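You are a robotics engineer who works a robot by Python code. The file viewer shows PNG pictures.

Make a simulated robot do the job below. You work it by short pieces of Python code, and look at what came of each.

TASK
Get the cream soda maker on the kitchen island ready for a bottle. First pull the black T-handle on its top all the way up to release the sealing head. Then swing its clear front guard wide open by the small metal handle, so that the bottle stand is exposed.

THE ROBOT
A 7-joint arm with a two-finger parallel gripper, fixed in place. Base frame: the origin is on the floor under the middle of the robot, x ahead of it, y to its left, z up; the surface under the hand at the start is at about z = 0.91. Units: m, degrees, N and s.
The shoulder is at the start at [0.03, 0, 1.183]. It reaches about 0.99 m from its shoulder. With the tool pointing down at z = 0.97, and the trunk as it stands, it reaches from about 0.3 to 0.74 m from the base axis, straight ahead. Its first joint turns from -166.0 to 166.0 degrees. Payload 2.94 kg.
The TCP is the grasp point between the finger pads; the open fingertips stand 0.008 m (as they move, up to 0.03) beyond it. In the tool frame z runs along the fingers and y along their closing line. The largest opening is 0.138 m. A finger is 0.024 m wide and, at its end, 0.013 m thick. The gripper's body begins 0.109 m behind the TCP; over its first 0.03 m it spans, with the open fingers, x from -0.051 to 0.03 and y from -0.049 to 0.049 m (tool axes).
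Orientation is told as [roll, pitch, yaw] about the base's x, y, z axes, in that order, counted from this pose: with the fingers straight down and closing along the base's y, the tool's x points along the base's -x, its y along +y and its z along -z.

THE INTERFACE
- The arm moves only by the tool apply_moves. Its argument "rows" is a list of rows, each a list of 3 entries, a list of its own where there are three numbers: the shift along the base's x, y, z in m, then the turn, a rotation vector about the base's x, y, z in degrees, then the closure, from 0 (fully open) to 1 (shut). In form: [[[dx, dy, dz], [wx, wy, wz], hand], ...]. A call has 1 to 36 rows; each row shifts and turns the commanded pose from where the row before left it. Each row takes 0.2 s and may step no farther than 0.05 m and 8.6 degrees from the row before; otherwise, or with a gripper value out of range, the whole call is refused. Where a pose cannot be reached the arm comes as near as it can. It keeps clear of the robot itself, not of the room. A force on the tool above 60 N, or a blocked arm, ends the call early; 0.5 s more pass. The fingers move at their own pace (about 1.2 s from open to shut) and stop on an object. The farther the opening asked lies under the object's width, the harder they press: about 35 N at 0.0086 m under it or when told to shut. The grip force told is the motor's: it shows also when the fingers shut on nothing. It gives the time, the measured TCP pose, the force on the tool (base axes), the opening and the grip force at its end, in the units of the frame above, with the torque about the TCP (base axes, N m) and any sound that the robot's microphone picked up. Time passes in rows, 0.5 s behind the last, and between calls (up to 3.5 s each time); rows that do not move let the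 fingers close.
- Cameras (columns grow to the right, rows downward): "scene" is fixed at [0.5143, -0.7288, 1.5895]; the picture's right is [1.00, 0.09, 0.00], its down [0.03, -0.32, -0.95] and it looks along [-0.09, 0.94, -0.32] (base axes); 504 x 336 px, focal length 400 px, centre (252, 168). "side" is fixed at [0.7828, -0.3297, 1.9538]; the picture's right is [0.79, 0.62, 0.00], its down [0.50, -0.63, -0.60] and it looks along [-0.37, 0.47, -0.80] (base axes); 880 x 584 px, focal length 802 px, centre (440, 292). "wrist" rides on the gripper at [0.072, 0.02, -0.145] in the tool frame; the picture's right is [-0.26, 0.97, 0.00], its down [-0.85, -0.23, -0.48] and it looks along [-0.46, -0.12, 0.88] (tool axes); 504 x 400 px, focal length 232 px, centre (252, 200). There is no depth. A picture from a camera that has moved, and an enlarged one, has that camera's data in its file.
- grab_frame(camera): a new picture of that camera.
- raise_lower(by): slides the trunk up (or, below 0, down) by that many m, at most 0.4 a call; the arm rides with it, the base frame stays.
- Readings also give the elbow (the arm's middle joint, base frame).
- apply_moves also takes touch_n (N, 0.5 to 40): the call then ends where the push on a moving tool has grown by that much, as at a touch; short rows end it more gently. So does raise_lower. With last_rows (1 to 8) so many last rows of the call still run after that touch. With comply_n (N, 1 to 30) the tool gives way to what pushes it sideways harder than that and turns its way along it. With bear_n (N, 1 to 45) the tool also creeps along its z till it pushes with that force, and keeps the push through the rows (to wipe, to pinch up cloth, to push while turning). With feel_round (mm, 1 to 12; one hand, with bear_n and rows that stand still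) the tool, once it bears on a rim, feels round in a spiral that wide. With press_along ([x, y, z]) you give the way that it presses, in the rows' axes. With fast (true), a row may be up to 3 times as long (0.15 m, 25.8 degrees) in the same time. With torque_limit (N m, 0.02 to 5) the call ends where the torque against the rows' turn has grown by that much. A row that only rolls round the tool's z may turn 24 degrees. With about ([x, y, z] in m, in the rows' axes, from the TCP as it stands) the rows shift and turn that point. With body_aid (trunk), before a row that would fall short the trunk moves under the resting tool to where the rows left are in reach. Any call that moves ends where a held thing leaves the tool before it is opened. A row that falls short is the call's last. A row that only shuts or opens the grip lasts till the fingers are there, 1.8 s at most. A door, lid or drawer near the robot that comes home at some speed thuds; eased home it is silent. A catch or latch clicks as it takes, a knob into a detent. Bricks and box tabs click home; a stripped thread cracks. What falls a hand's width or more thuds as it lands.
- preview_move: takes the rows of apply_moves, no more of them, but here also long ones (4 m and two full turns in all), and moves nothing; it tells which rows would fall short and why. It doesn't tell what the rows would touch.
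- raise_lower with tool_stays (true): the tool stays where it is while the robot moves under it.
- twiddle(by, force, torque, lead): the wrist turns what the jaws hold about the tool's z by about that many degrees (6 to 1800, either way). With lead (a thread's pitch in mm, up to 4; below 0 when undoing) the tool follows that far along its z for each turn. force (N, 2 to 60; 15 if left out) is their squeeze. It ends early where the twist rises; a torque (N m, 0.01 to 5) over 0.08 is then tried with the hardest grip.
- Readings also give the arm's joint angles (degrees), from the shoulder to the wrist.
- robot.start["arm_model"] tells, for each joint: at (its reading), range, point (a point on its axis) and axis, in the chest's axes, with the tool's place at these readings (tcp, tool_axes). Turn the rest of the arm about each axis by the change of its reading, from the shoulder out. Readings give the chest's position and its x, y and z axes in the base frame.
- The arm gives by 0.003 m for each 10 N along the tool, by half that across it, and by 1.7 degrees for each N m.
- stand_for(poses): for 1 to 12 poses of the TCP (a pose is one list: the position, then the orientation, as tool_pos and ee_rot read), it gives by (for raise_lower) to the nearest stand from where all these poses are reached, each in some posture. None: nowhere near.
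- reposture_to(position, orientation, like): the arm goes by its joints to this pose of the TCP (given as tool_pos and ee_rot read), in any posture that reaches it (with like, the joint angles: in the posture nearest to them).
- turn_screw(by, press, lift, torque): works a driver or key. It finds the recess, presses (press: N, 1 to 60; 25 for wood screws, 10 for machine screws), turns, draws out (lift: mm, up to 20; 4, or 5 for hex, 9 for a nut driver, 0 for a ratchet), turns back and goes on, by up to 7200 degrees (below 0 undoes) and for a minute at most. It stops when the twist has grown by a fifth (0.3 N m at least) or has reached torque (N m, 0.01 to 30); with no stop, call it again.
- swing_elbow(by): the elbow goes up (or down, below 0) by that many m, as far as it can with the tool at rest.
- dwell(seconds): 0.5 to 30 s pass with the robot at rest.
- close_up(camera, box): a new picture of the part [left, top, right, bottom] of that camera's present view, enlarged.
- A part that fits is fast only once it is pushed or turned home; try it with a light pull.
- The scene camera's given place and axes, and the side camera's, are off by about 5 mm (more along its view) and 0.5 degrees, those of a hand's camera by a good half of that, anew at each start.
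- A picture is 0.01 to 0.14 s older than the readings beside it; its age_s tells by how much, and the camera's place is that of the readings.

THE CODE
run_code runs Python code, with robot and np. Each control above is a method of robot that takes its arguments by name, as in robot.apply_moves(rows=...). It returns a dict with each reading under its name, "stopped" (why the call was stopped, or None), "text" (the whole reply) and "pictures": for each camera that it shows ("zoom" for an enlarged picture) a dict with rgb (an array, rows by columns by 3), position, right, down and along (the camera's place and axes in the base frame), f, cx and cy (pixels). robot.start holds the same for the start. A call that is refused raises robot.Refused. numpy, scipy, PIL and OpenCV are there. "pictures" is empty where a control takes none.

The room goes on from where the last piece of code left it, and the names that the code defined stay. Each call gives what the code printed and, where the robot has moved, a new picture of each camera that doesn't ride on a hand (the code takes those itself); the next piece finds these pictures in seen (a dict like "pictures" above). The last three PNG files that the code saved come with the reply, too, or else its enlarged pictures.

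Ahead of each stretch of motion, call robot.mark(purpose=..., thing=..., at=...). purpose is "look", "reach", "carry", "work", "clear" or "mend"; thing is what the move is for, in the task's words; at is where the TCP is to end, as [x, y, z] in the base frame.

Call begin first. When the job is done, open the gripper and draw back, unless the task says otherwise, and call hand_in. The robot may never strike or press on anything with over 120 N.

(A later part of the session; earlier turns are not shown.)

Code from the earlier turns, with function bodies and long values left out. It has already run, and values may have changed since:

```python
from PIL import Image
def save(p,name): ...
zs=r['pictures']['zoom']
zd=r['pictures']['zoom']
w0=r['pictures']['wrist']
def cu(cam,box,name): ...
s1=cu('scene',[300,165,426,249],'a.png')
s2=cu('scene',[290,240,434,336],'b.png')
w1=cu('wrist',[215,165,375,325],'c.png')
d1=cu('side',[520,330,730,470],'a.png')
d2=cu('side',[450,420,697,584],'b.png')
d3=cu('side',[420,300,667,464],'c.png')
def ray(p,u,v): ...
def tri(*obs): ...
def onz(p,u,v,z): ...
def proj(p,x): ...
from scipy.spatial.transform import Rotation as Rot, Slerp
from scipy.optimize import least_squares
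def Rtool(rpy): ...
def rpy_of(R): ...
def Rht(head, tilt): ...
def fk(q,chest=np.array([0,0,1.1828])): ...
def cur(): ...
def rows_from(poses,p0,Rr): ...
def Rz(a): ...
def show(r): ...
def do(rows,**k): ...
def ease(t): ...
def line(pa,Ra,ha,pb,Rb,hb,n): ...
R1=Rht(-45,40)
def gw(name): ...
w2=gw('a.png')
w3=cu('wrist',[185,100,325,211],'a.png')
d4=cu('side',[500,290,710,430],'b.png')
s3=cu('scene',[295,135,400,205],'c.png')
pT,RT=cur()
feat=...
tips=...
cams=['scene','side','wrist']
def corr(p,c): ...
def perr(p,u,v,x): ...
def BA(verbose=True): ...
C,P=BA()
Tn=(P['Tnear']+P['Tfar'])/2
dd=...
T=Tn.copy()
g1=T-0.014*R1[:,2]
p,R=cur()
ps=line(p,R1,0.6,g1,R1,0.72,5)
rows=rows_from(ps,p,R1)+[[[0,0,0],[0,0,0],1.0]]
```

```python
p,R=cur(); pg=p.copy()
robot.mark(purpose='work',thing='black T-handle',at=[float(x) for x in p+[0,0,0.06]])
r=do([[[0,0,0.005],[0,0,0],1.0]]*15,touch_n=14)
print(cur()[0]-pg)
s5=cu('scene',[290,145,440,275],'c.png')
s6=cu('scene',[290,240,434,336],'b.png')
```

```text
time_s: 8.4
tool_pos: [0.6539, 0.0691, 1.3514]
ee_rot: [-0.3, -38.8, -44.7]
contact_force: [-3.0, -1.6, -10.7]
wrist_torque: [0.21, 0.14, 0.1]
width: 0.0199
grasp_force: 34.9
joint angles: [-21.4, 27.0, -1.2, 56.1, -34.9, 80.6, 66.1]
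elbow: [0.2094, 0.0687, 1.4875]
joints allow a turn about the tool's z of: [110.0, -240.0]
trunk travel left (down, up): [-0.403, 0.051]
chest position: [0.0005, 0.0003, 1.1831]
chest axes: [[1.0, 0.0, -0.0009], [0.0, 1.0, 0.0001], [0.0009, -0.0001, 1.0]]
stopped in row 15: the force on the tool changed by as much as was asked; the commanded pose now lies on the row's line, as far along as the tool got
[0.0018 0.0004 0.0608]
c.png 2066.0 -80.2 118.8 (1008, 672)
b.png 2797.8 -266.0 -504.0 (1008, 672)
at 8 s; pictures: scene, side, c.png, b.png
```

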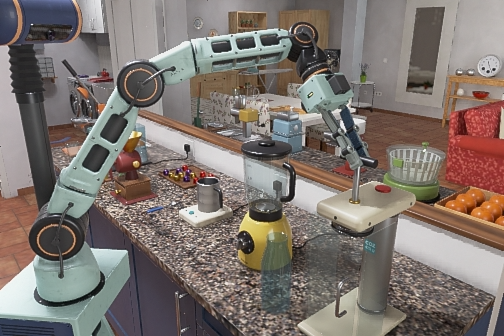

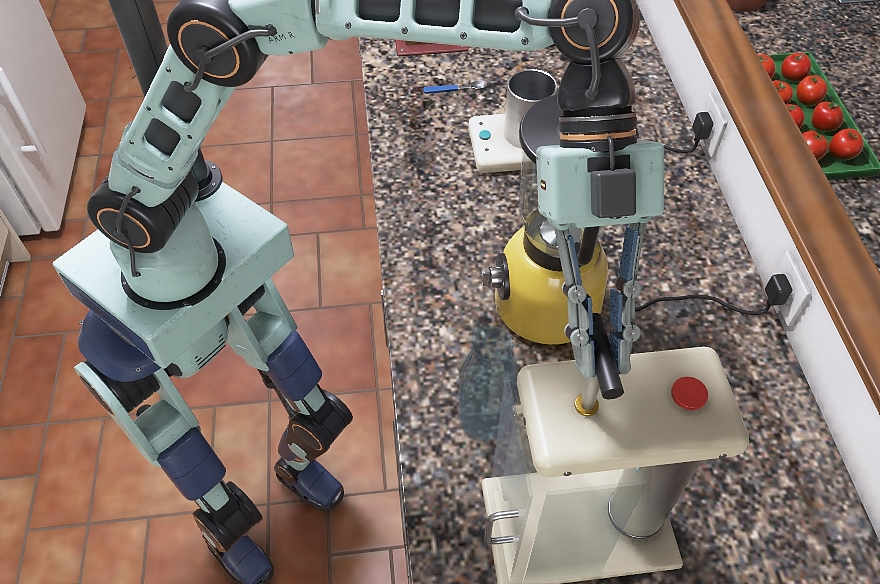

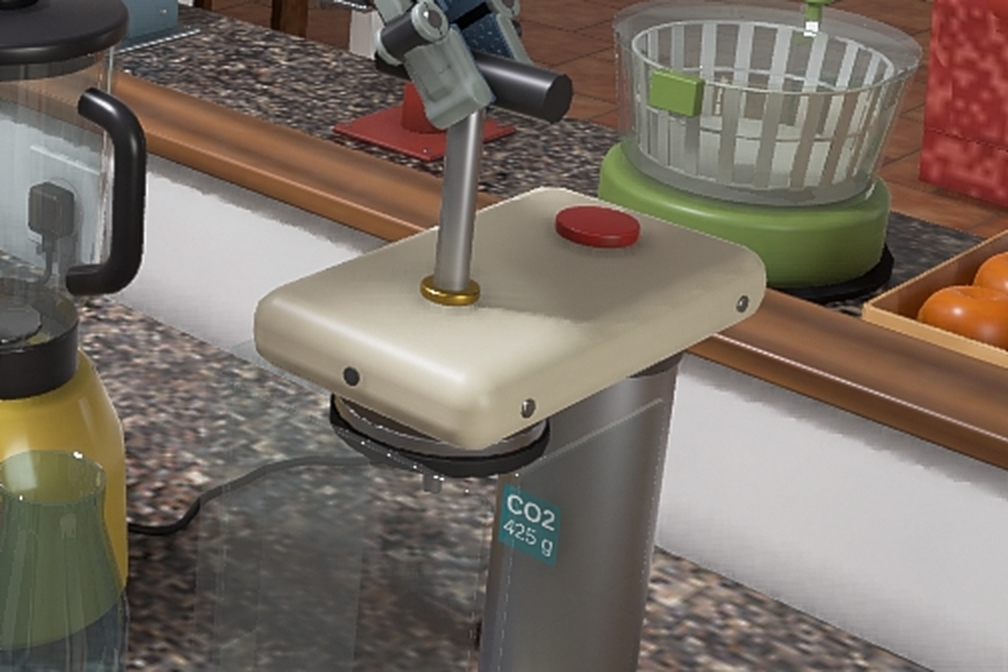

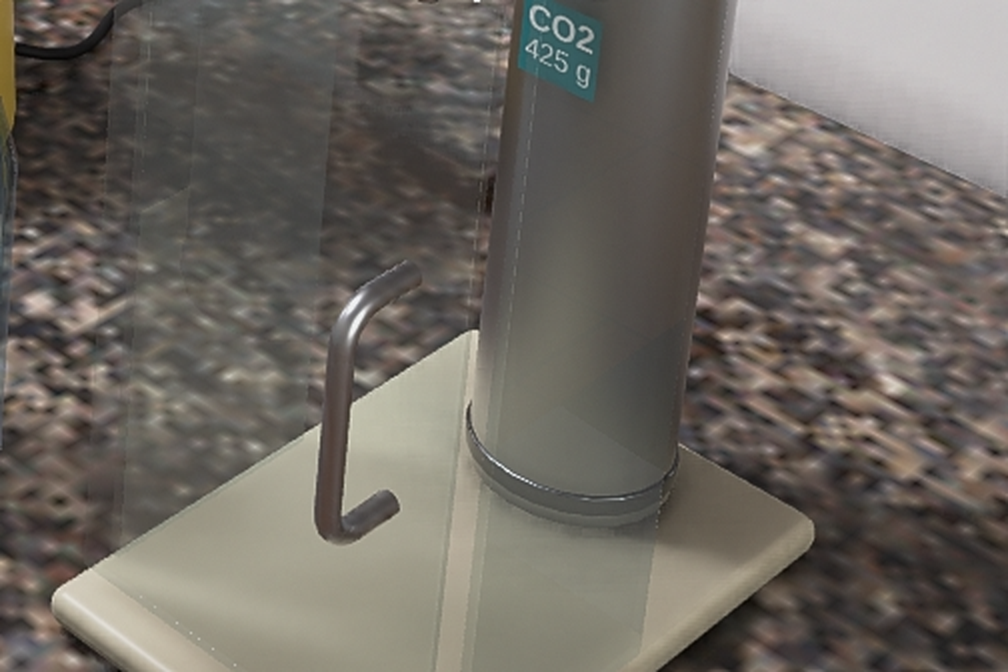

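```python
s5['cam']='scene';s6['cam']='scene'
def zat(p,u,v,xy):
    o,d=ray(corr(p,C),u,v);t=((np.array(xy)-o[:2])@d[:2])/(d[:2]@d[:2]);return (o+t*d).round(4)
print('head top at start',zat(s2,421,43,T[:2]), zat(s1,400,650,T[:2]))
print('T near end now',zat(s5,558,98,P['Tnear'][:2]+[.0015,.001]))
print('plate underside front',zat(s1,279,462,P['fscrew'][:2]),'top',zat(s1,433,300,T[:2]))
print('nozzle', zat(s2,407,170,T[:2]),zat(s5,432,489,T[:2]))
d6=cu('side',[470,380,650,500],'a.png'); d6['cam']='side'
s7=cu('scene',[305,205,395,265],'b.png'); s7['cam']='scene'
w4=gw('c.png')
```

```text
head top at start [0.66   0.0647 1.1375] [0.6597 0.0648 1.1371]
T near end now [0.6892 0.038  1.3387]
plate underside front [0.6173 0.022  1.2142] top [0.6597 0.0648 1.2425]
nozzle [0.6594 0.0648 1.0911] [0.6607 0.0646 1.1538]
a.png 3904.3 -144.0 -428.3 (880, 584)
b.png 4476.4 -593.6 -414.4 (1008, 672)
at 8 s; pictures: a.png, b.png, c.png
```

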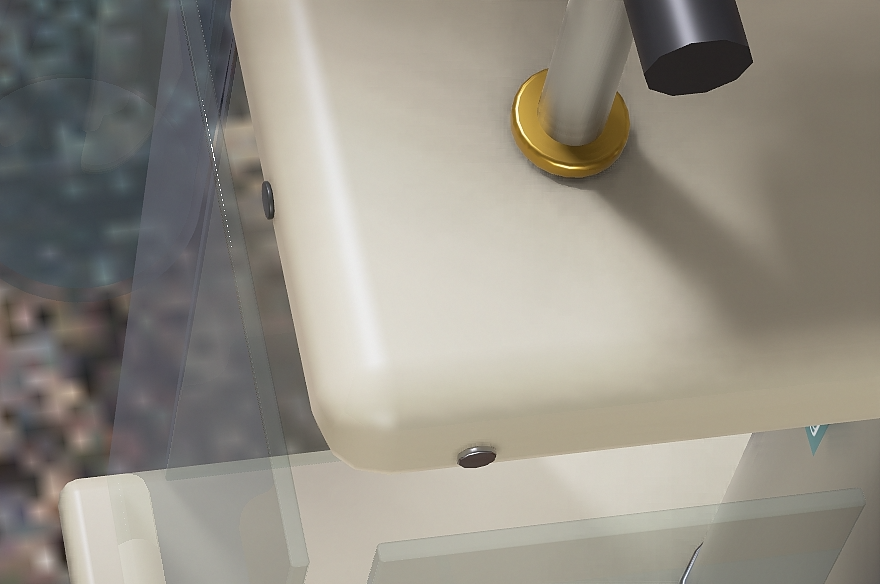

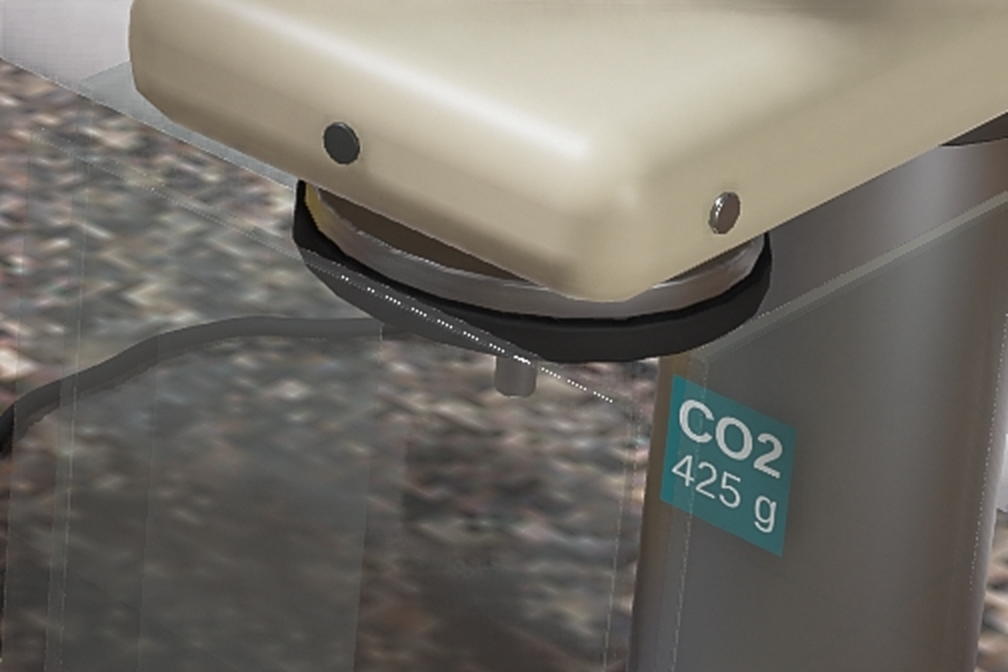

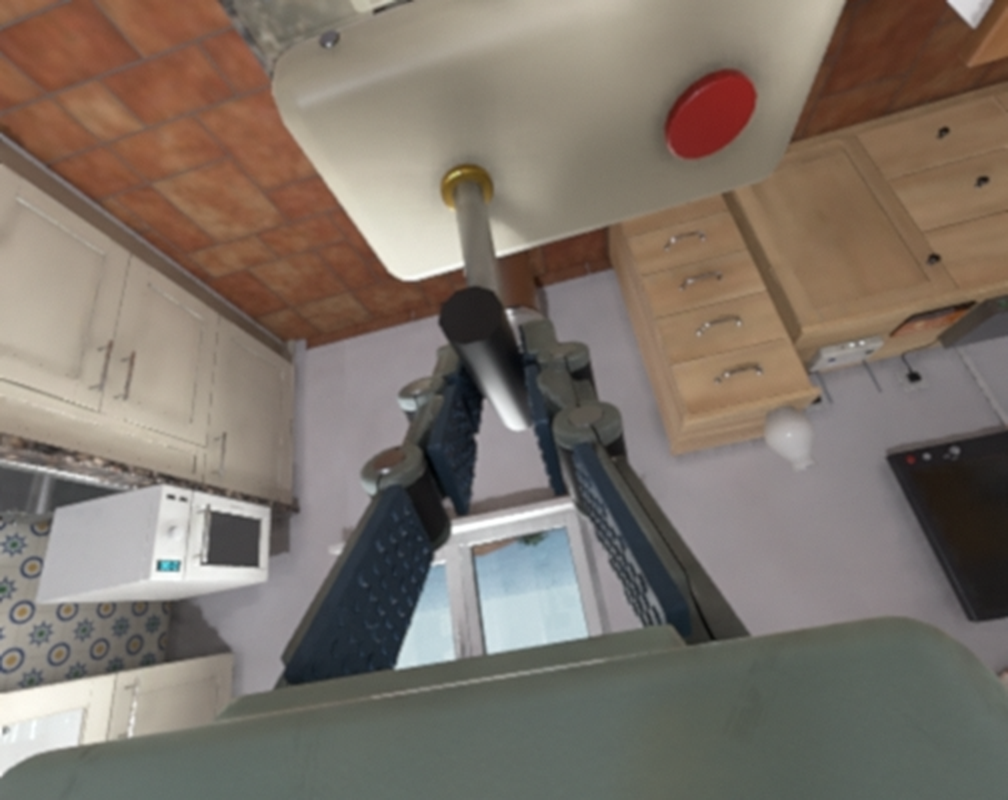

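```python
sa=cu('scene',[305,150,425,230],'a.png')
p,R=cur()
robot.mark(purpose='work',thing='black T-handle',at=[float(x) for x in p+[-0.001,-0.0005,0.003]])
r=do([[[-0.0005,-0.00025,0.0015],[0,0,0],1.0]]*2,touch_n=8)
sb=cu('scene',[305,150,425,230],'b.png')
```

```text
a.png 3357.4 -445.2 151.2 (1008, 672)
time_s: 9.2
tool_pos: [0.6521, 0.0681, 1.3522]
ee_rot: [-0.1, -39.1, -44.8]
contact_force: [-1.6, -0.9, -16.4]
wrist_torque: [0.14, 0.35, 0.01]
width: 0.0199
grasp_force: 35.5
joint angles: [-21.6, 26.4, -1.3, 57.1, -35.1, 80.0, 66.5]
elbow: [0.207, 0.0709, 1.4919]
joints allow a turn about the tool's z of: [110.0, -240.0]
trunk travel left (down, up): [-0.403, 0.051]
chest position: [0.001, 0.0002, 1.1829]
chest axes: [[1.0, 0.0, -0.0015], [0.0, 1.0, 0.0002], [0.0015, -0.0002, 1.0]]
b.png 3357.4 -445.2 151.2 (1008, 672)
at 9 s; pictures: scene, side, a.png, b.png
```

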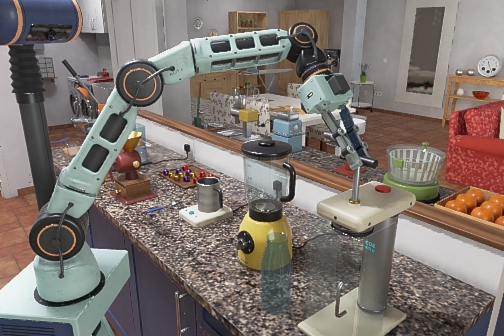

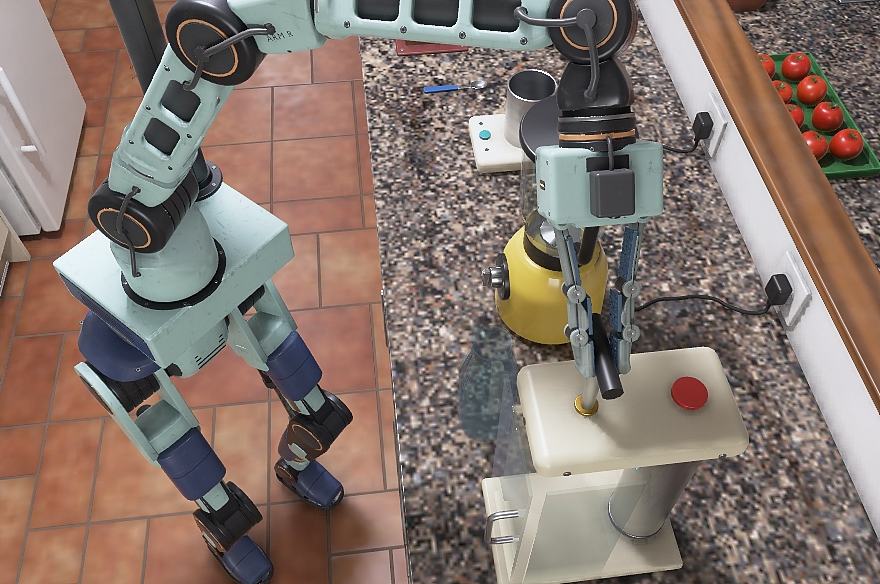

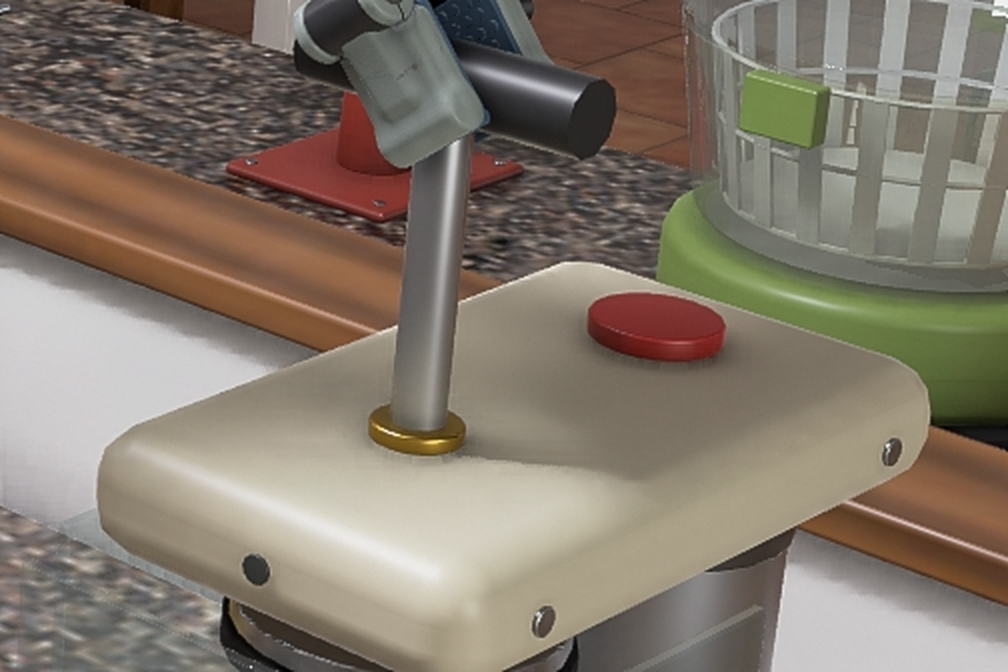

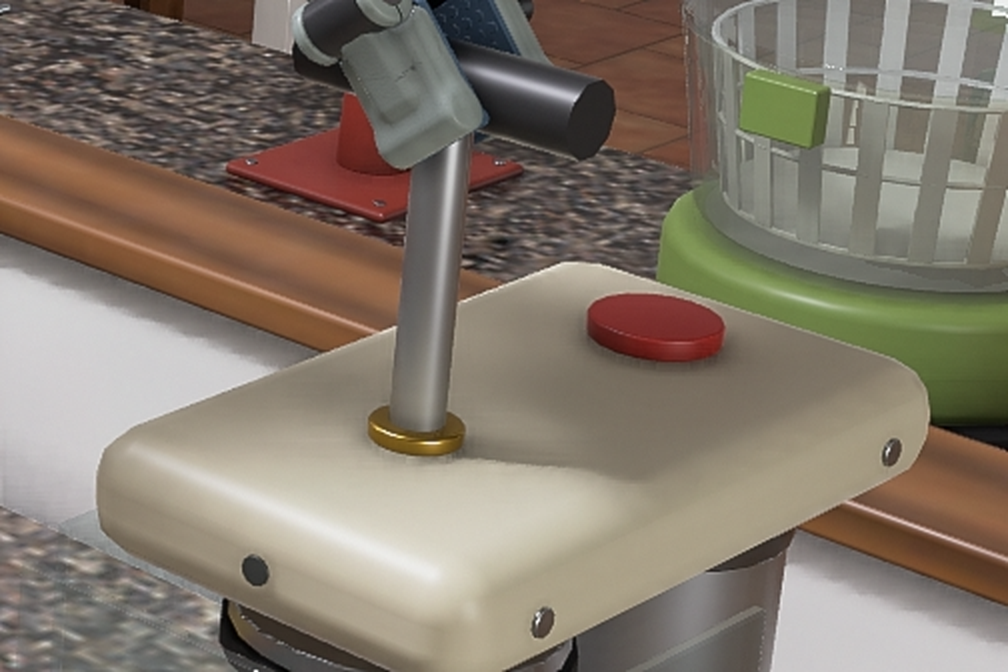

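```python
from scipy.interpolate import CubicSpline
B0=np.array([0.6265,-0.0375,1.066]); Hh=np.array([0.5653,0.0698,1.066])
R2=Rht(45,45); g2=B0-0.016*R2[:,2]; pre2=g2+np.array([-0.038,-0.038,0.035])
p,R=cur()
W=np.array([p,p-0.055*R1[:,2],[0.575,0.035,1.385],[0.548,-0.065,1.24],pre2])
sl=np.r_[0,np.cumsum(np.linalg.norm(np.diff(W,axis=0),axis=1))]
cs=CubicSpline(sl,W,bc_type=((1,-R1[:,2]),'natural'))
N=20;ps=[]
for t in np.linspace(0,1,N+1)[1:]:
    s=(0.6*ease(t)+0.4*t)*sl[-1]; u=np.clip((t-0.17)/0.83,0,1);u=0.5*ease(u)+0.5*u
    ps.append((cs(s),Rht(-44.8+89.8*u,39.1+5.9*u),0.68))
for q,Rq,h in ps:
    pts=np.array([q+Rq@np.array([a,b,c]) for a in(-.012,.012) for b in (-.036,.036) for c in (.03,)])
    print(q.round(3),'tip zmin',pts[:,2].min().round(3),'front clearance',(0.451-((pts[:,0]+pts[:,1])/2**.5).max()).round(3))
rows=rows_from(ps,p,R)
print(max(np.linalg.norm(x[0]) for x in rows),max(np.linalg.norm(x[1]) for x in rows))
ext=[(g2,R2,1)]
for a in np.linspace(0,120,13)[1:]:
    Rq=Rht(45-0.85*a,45);b=Hh+Rz(-a)@(B0-Hh);ext.append((b-0.016*Rq[:,2],Rq,1))
print(robot.preview_move(rows=rows_from(ps+ext,p,R))['text'])
```

```text
[0.647 0.074 1.361] tip zmin 1.33 front clearance -0.095
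[0.641 0.082 1.373] tip zmin 1.342 front clearance -0.097
[0.633 0.091 1.387] tip zmin 1.356 front clearance -0.097
[0.622 0.092 1.398] tip zmin 1.367 front clearance -0.091
[0.607 0.081 1.4  ] tip zmin 1.37 front clearance -0.074
[0.59  0.058 1.395] tip zmin 1.364 front clearance -0.047
[0.573 0.031 1.383] tip zmin 1.352 front clearance -0.018
[0.559 0.007 1.366] tip zmin 1.336 front clearance 0.007
[ 0.55  -0.014  1.346] tip zmin 1.315 front clearance 0.027
[ 0.545 -0.032  1.323] tip zmin 1.292 front clearance 0.042
[ 0.543 -0.045  1.297] tip zmin 1.267 front clearance 0.053
[ 0.544 -0.056  1.271] tip zmin 1.24 front clearance 0.06
[ 0.547 -0.064  1.244] tip zmin 1.214 front clearance 0.064
[ 0.552 -0.07   1.219] tip zmin 1.189 front clearance 0.067
[ 0.557 -0.074  1.195] tip zmin 1.165 front clearance 0.068
[ 0.563 -0.077  1.173] tip zmin 1.143 front clearance 0.069
[ 0.568 -0.079  1.153] tip zmin 1.124 front clearance 0.069
[ 0.573 -0.081  1.137] tip zmin 1.107 front clearance 0.069
[ 0.577 -0.083  1.123] tip zmin 1.093 front clearance 0.069
[ 0.58  -0.084  1.112] tip zmin 1.083 front clearance 0.07
0.03400031573543317 6.7693311799685745
every row is in reach
at 9 s; pictures: scene, side
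```

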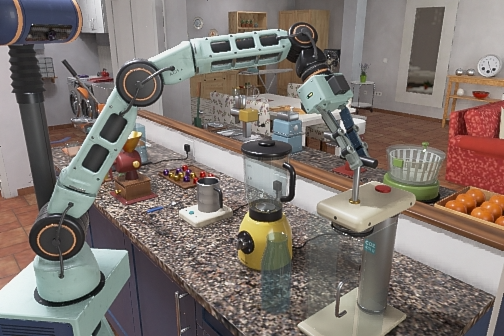

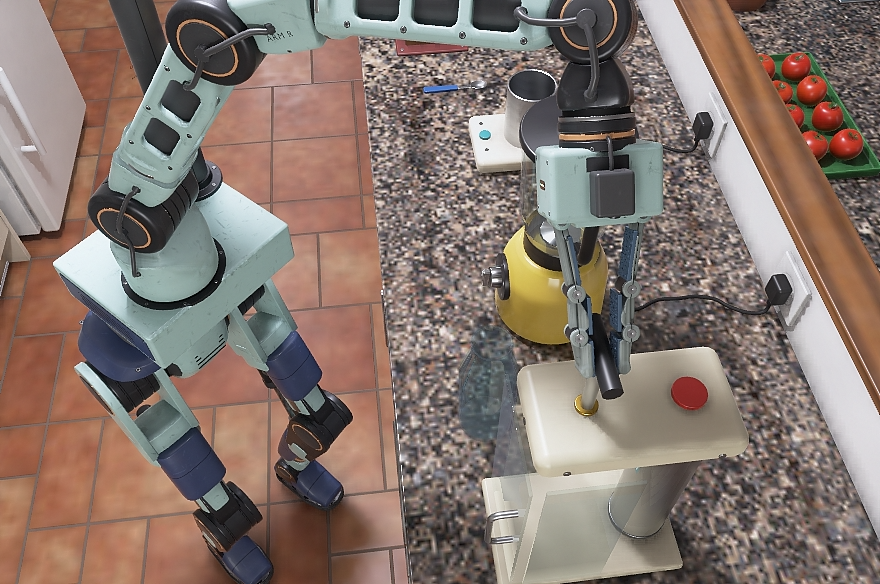

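```python
p,R=cur()
robot.mark(purpose='clear',thing='black T-handle',at=[float(x) for x in p-0.055*R1[:,2]])
r=do([[[0,0,-0.004],[0,0,0],1.0],[[0,0,0],[0,0,0],0.68]])
sb=cu('scene',[305,150,425,230],'b.png')
```

```text
time_s: 10.3
tool_pos: [0.6535, 0.0694, 1.3518]
ee_rot: [0.0, -40.0, -44.9]
contact_force: [-0.6, 0.1, 0.2]
wrist_torque: [-0.03, -0.03, 0.02]
width: 0.044
grasp_force: 0.1
joint angles: [-22.0, 26.2, -1.5, 57.9, -35.9, 79.3, 67.2]
elbow: [0.2076, 0.0693, 1.494]
joints allow a turn about the tool's z of: [110.0, -240.0]
trunk travel left (down, up): [-0.403, 0.051]
chest position: [0.0003, -0.0001, 1.1819]
chest axes: [[1.0, 0.0, -0.0001], [0.0, 1.0, 0.0], [0.0001, 0.0, 1.0]]
b.png 3357.4 -445.2 151.2 (1008, 672)
at 10 s; pictures: scene, side, b.png
```

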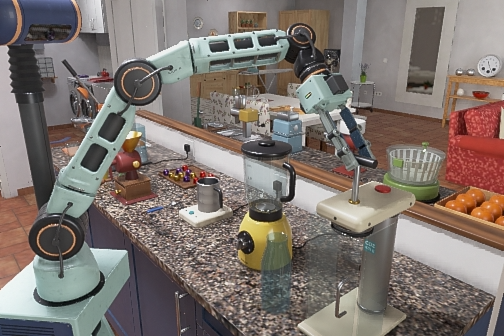

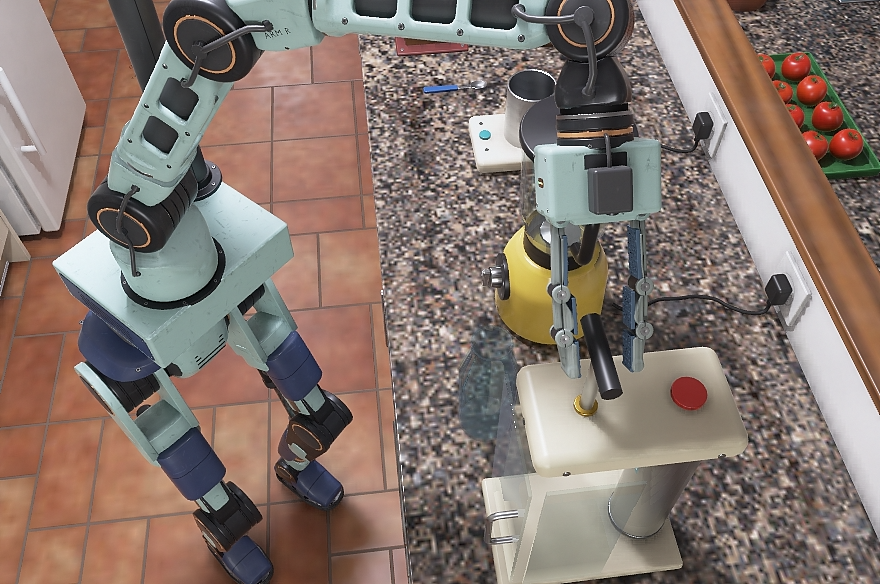

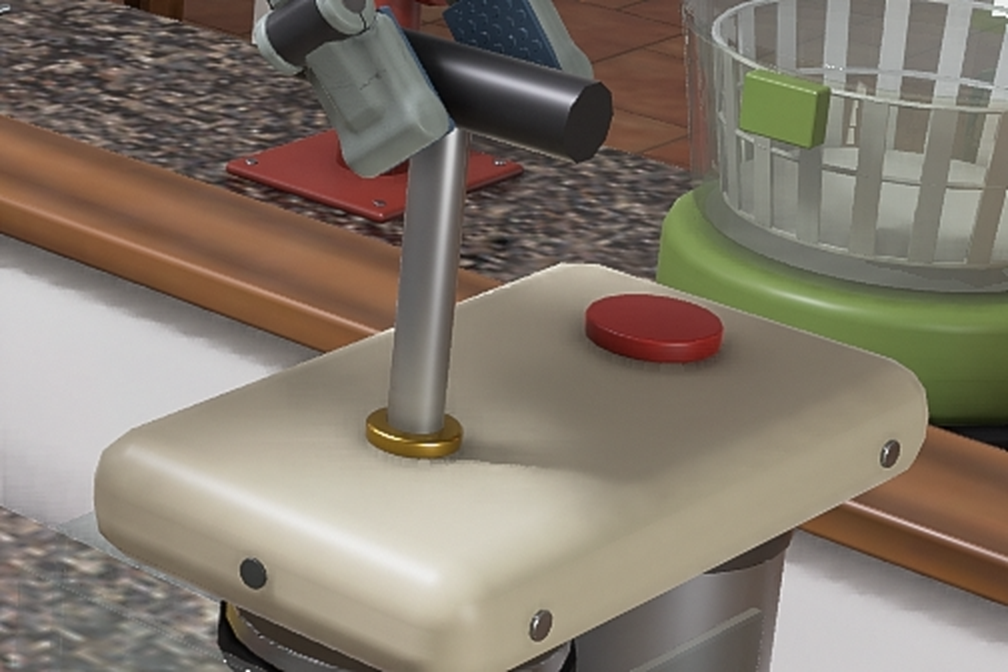

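```python
p,R=cur()
robot.mark(purpose='reach',thing='small metal handle of the clear front guard',at=[float(x) for x in g2])
r=do(rows_from(ps,p,R))
w5=gw('a.png'); w5['cam']='wrist'
s8=cu('scene',[270,240,414,336],'b.png'); s8['cam']='scene'
d7=cu('side',[400,450,602,584],'c.png'); d7['cam']='side'
```

```text
time_s: 15.1
tool_pos: [0.5791, -0.0839, 1.1127]
ee_rot: [0.1, -45.2, 44.9]
contact_force: [0.5, 0.9, 0.2]
wrist_torque: [-0.01, 0.03, -0.03]
width: 0.044
grasp_force: 0.2
joint angles: [-7.3, 30.3, -45.3, 105.8, 75.3, 68.9, -119.1]
elbow: [0.2351, 0.0044, 1.4804]
joints allow a turn about the tool's z of: [290.0, -50.0]
trunk travel left (down, up): [-0.403, 0.051]
chest position: [0.0, -0.0, 1.1817]
chest axes: [[1.0, 0.0, 0.0003], [0.0, 1.0, -0.0001], [-0.0003, 0.0001, 1.0]]
b.png 2797.8 -126.0 -504.0 (1008, 672)
c.png 3495.0 174.3 -688.1 (880, 584)
at 15 s; pictures: scene, side, a.png, b.png, c.png
```

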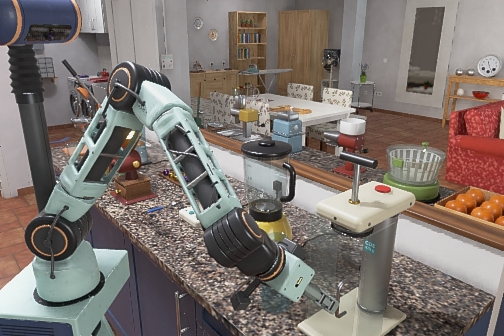

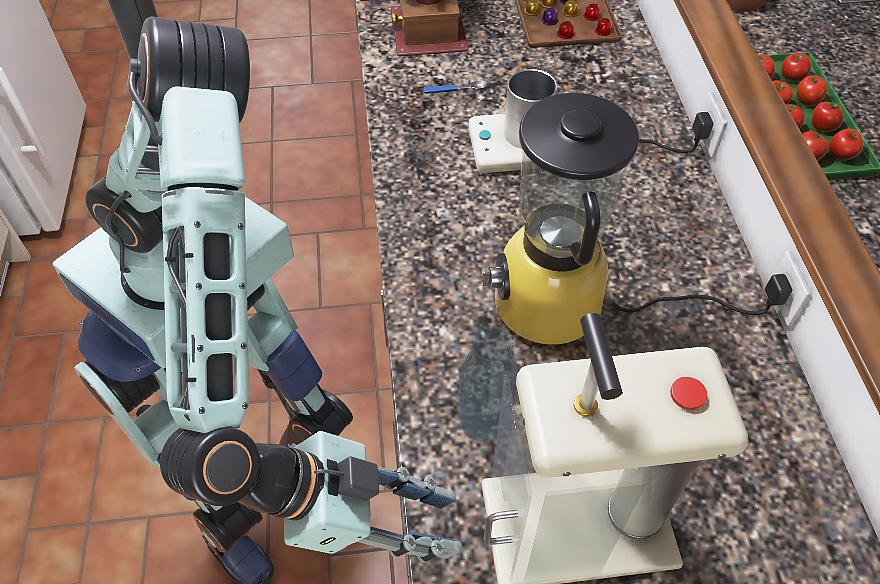

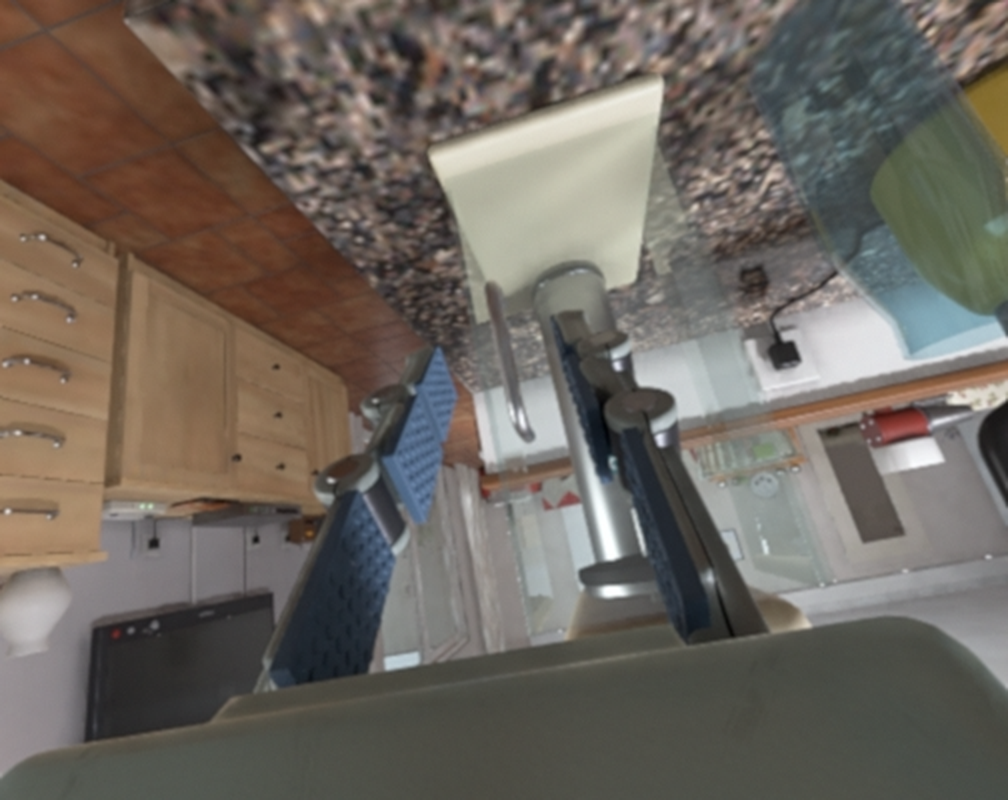

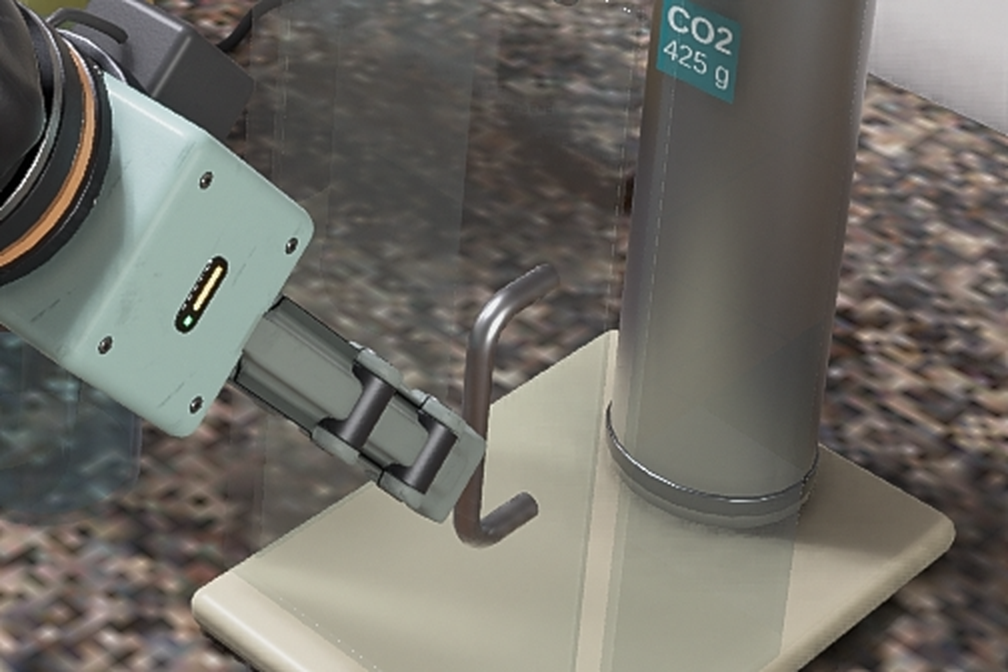

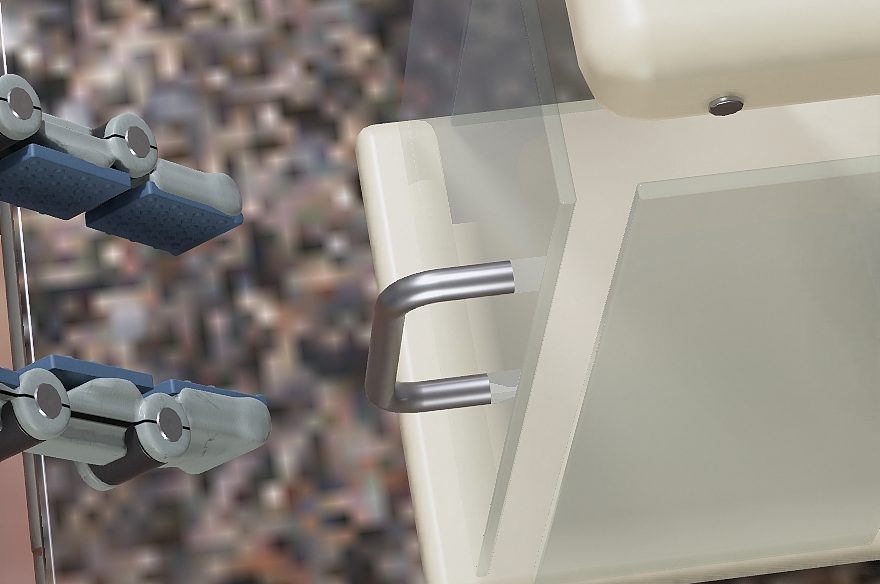

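```python
from PIL import ImageDraw
w6=cu('wrist',[200,20,440,310],'a.png'); w6['cam']='wrist'
d8=cu('side',[440,360,620,584],'c.png'); d8['cam']='side'
def ov(z,name,segs):
    im=Image.fromarray(np.asarray(z['rgb']).astype(np.uint8));dr=ImageDraw.Draw(im);q=corr(z,C)
    for a,b in segs:
        for t in np.linspace(0,1,9):
            u,v=proj(q,np.array(a)+(np.array(b)-np.array(a))*t);dr.ellipse([u-1.5,v-1.5,u+1.5,v+1.5],fill=(255,0,0))
    im.save(name)
segs=[([*B0[:2],1.026],[*B0[:2],1.106]),([*Hh[:2],0.925],[*Hh[:2],1.205]),([.6643,-.0292,0.925],[.6643,-.0292,1.205])]
ov(w6,'a.png',segs);ov(s8,'b.png',segs);ov(d8,'c.png',segs)
```

```text
a.png 641.4 316.4 496.6 (1008, 800)
c.png 2091.6 205.4 -177.3 (880, 584)
at 15 s; pictures: a.png, b.png, c.png
```

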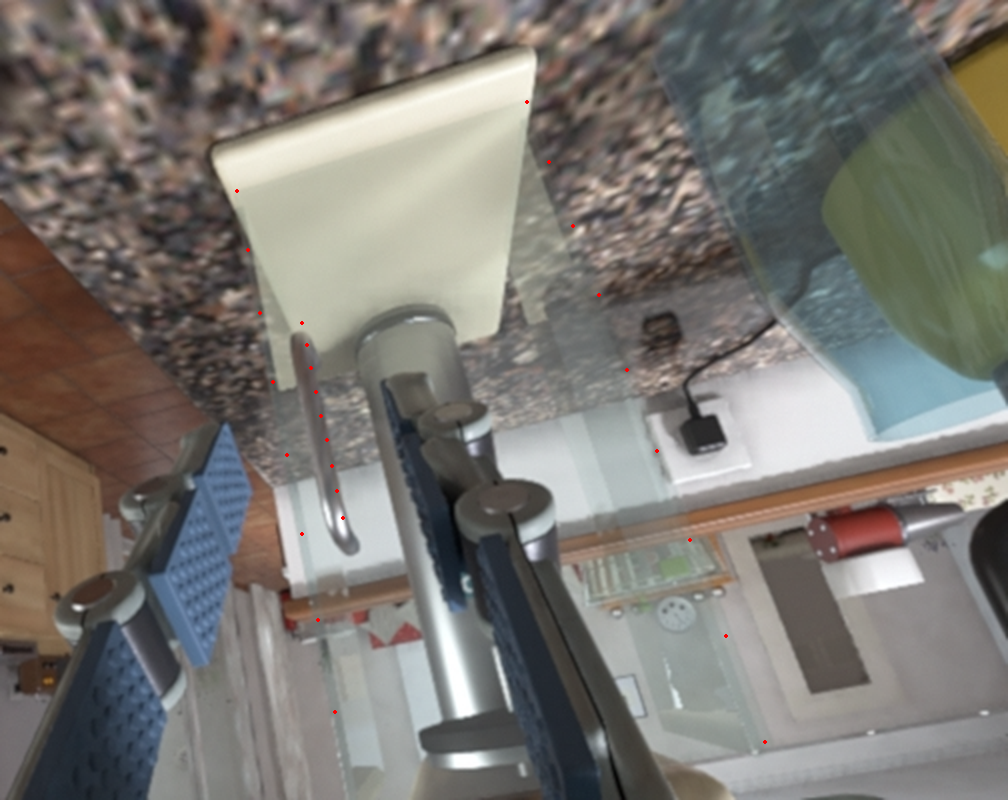

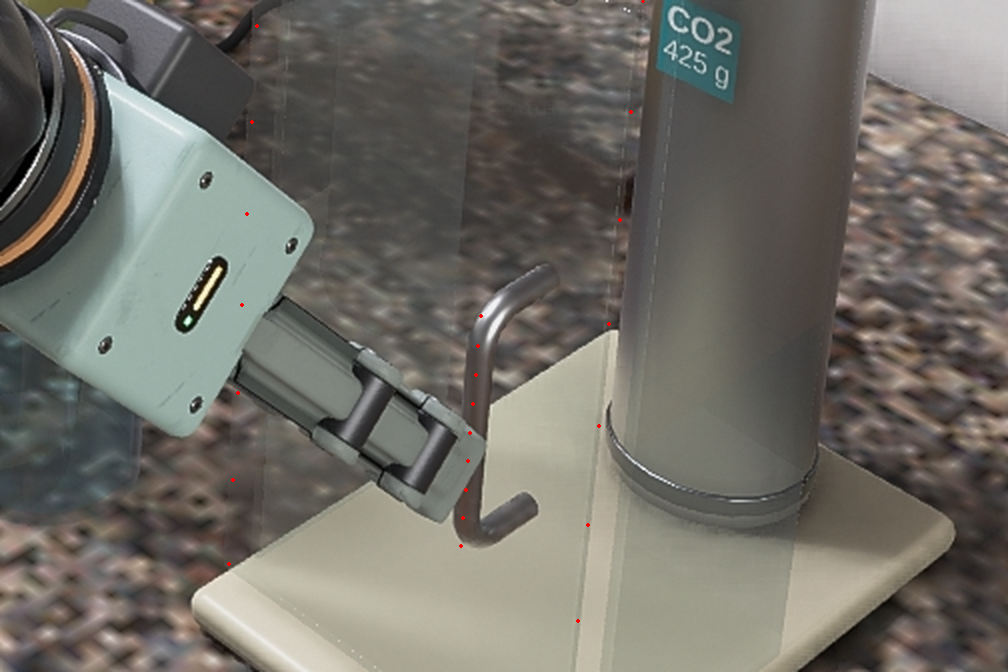

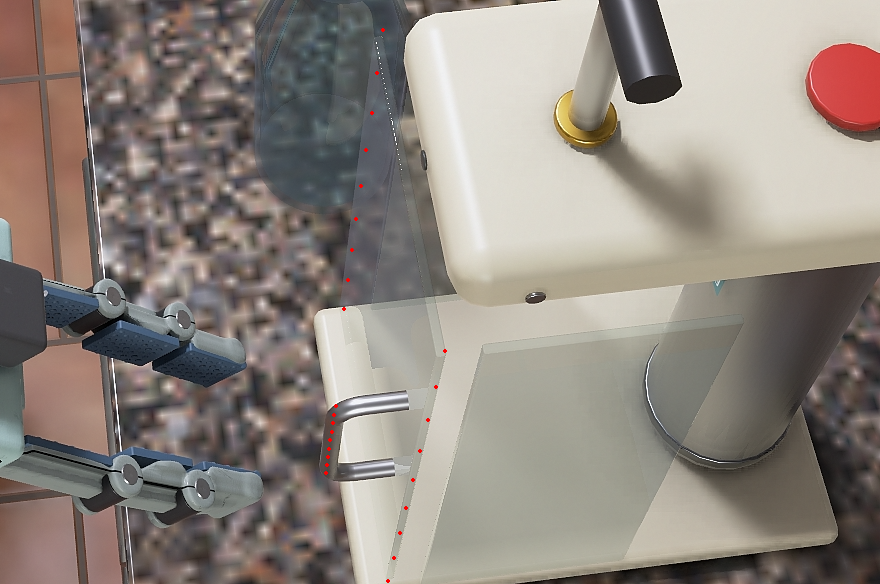

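```python
B0=np.array([0.6275,-0.0382,1.066]); Hh=np.array([0.5662,0.0675,1.066])
g2=B0-0.017*R2[:,2]
p,R=cur()
robot.mark(purpose='reach',thing='small metal handle of the clear front guard',at=[float(x) for x in g2])
r=do(rows_from(line(p,R2,0.68,g2,R2,0.8,5),p,R2)+[[[0,0,0],[0,0,0],1.0]])
print(g2)
s9=cu('scene',[270,240,414,336],'b.png'); s9['cam']='scene'
d9=cu('side',[400,450,602,584],'c.png'); d9['cam']='side'
```

```text
time_s: 17.2
tool_pos: [0.6186, -0.0479, 1.0749]
ee_rot: [0.4, -45.1, 44.6]
contact_force: [0.5, 0.3, 0.3]
wrist_torque: [-0.01, -0.01, -0.03]
width: 0.008
grasp_force: 34.9
joint angles: [-9.5, 36.5, -42.0, 102.7, 81.3, 65.2, -118.5]
elbow: [0.2653, 0.0164, 1.4579]
joints allow a turn about the tool's z of: [290.0, -50.0]
trunk travel left (down, up): [-0.403, 0.051]
chest position: [0.0002, -0.0001, 1.1823]
chest axes: [[1.0, 0.0, 0.0], [0.0, 1.0, 0.0], [0.0, 0.0, 1.0]]
[ 0.619      -0.0467      1.07802082]
b.png 2797.8 -126.0 -504.0 (1008, 672)
c.png 3495.0 174.3 -688.1 (880, 584)
at 17 s; pictures: scene, side, b.png, c.png
```

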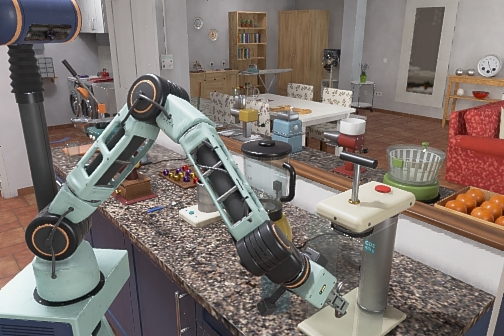

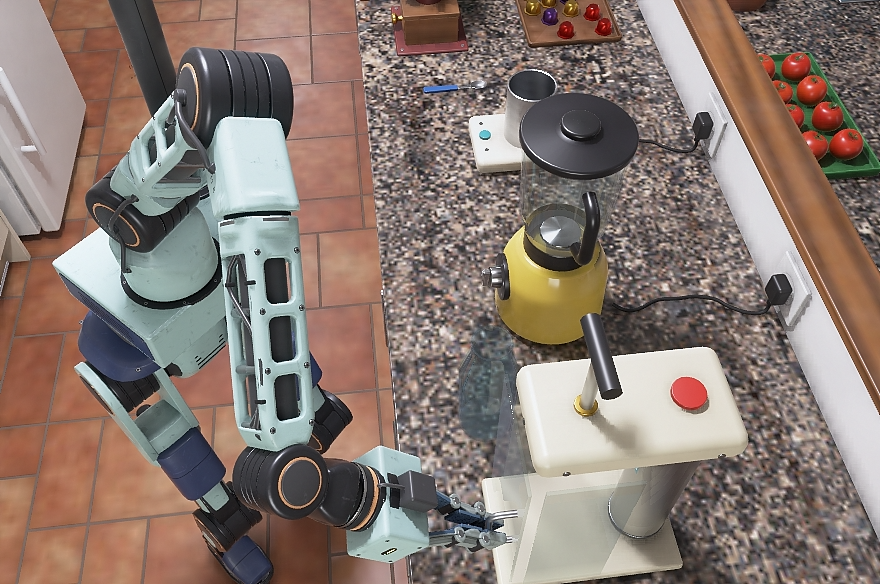

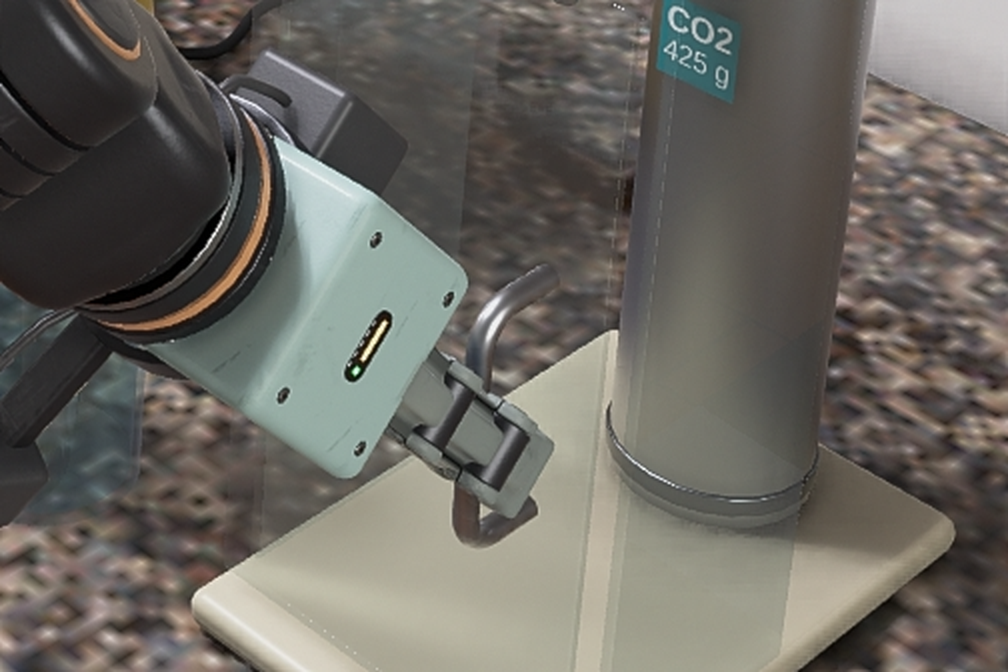

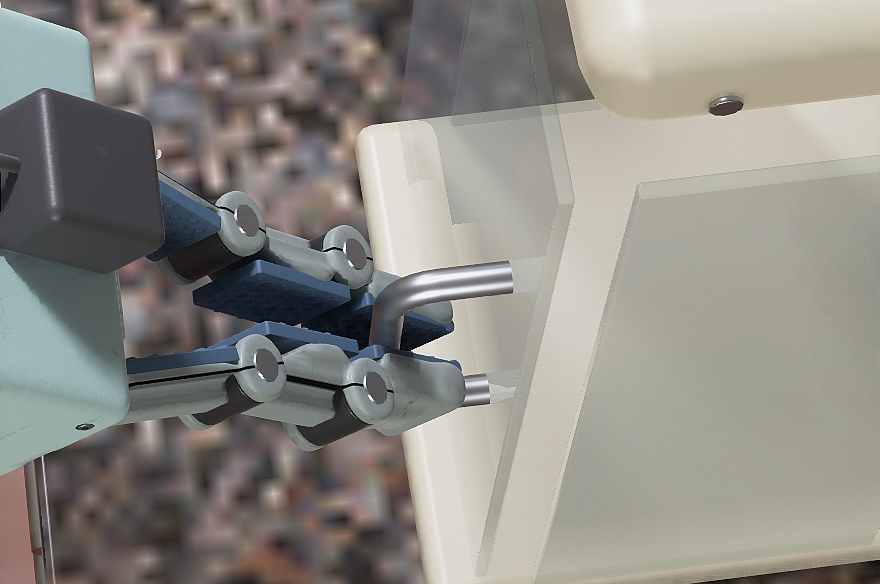

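```python
def door_pose(a):
    Rq=Rht(45-0.85*a,45);b=Hh+Rz(-a)@(B0-Hh);return b-0.017*Rq[:,2],Rq
def swing(a0,a1,n,**k):
    pa,Ra=door_pose(a0)
    return do(rows_from([(*door_pose(a),1.0) for a in np.linspace(a0,a1,n+1)[1:]],pa,Ra),**k)
robot.mark(purpose='work',thing='clear front guard',at=[float(x) for x in door_pose(100)[0]])
r=swing(0,55,22,touch_n=10)
print(door_pose(55)[0])
d10=cu('side',[340,330,720,584],'c.png'); d10['cam']='side'
```

```text
time_s: 22.8
tool_pos: [0.5006, -0.0425, 1.0763]
ee_rot: [0.1, -44.8, -2.2]
contact_force: [-0.7, -2.7, -5.0]
wrist_torque: [-0.04, 0.05, -0.06]
width: 0.008
grasp_force: 35.5
joint angles: [-43.6, 6.0, -52.4, 142.2, 143.4, 13.5, -145.5]
elbow: [0.0895, 0.0214, 1.5419]
joints allow a turn about the tool's z of: [340.0, -110.0]
trunk travel left (down, up): [-0.403, 0.051]
chest position: [0.0007, -0.0004, 1.1823]
chest axes: [[1.0, 0.0, -0.0006], [0.0, 1.0, 0.0003], [0.0006, -0.0003, 1.0]]
[ 0.50276066 -0.04297395  1.07802082]
c.png 1844.6 233.1 -87.4 (880, 584)
at 23 s; pictures: scene, side, c.png
```

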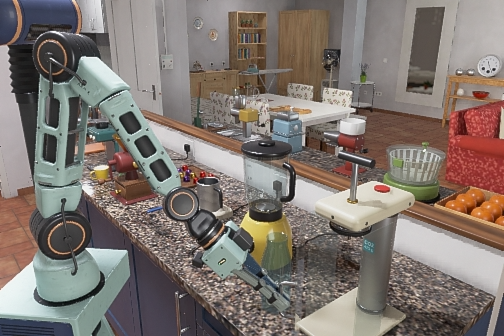

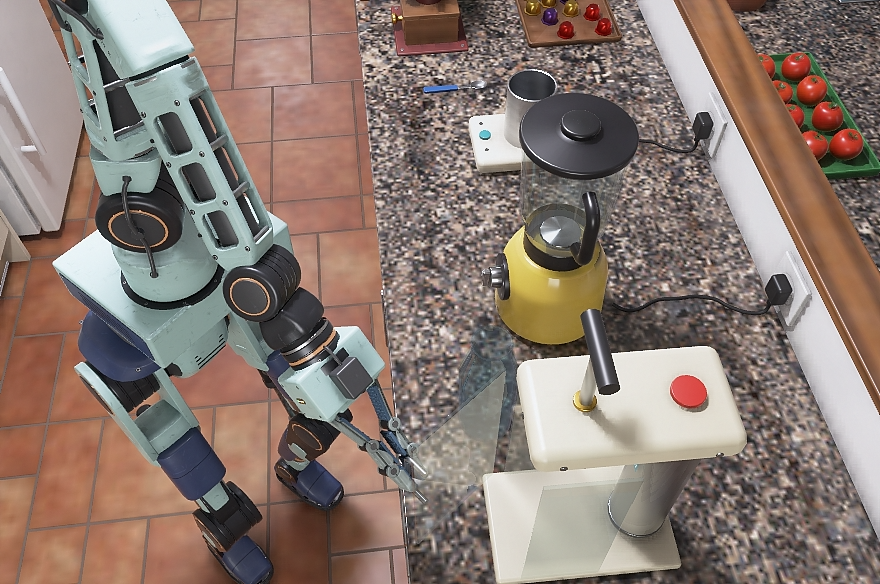

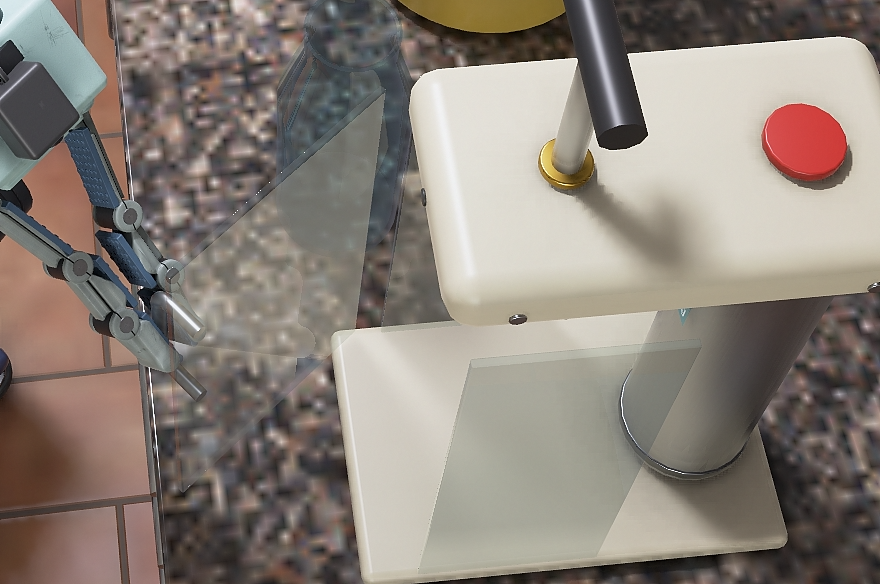

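```python
s10=cu('scene',[240,190,459,336],'a.png'); s10['cam']='scene'
d11=cu('side',[380,350,600,520],'b.png'); d11['cam']='side'
w7=gw('c.png'); w7['cam']='wrist'
q=corr(d10,C)
print('hinge top now',onz(q,383,91,1.205),'before',onz(corr(d8,C),381,35,1.205))
print('rs1',onz(q,518,319,1.2245),P['rs1'],'button',onz(q,807,139,1.248),P['button'],'fscrew',onz(q,424,197,1.2249),P['fscrew'])
print('bfl',onz(q,334,334,0.9147),onz(corr(d8,C),317,312,0.9147),'brr',onz(q,786,544,.915),onz(corr(d8,C),836,539,0.915))
pa,Ra=door_pose(55)
print(robot.preview_move(rows=rows_from([(*door_pose(a),1.0) for a in np.linspace(55,120,27)[1:]],pa,Ra))['text'])
```

```text
a.png 1839.6 55.2 -101.2 (1008, 672)
b.png 2756.0 268.2 -199.2 (880, 584)
hinge top now [0.5612 0.0699 1.205 ] before [0.5658 0.0674 1.205 ]
rs1 [0.6767 0.004  1.2245] [0.68130876 0.00153574 1.22453138] button [0.7324 0.1425 1.248 ] [0.73371875 0.14102351 1.24803428] fscrew [0.6128 0.0264 1.2249] [0.61633093 0.02207785 1.22487165]
bfl [0.5507 0.0697 0.9147] [0.5533 0.0636 0.9147] brr [0.8226 0.1267 0.915 ] [0.824  0.1277 0.915 ]
every row is in reach
at 23 s; pictures: scene, side, a.png, b.png, c.png
```

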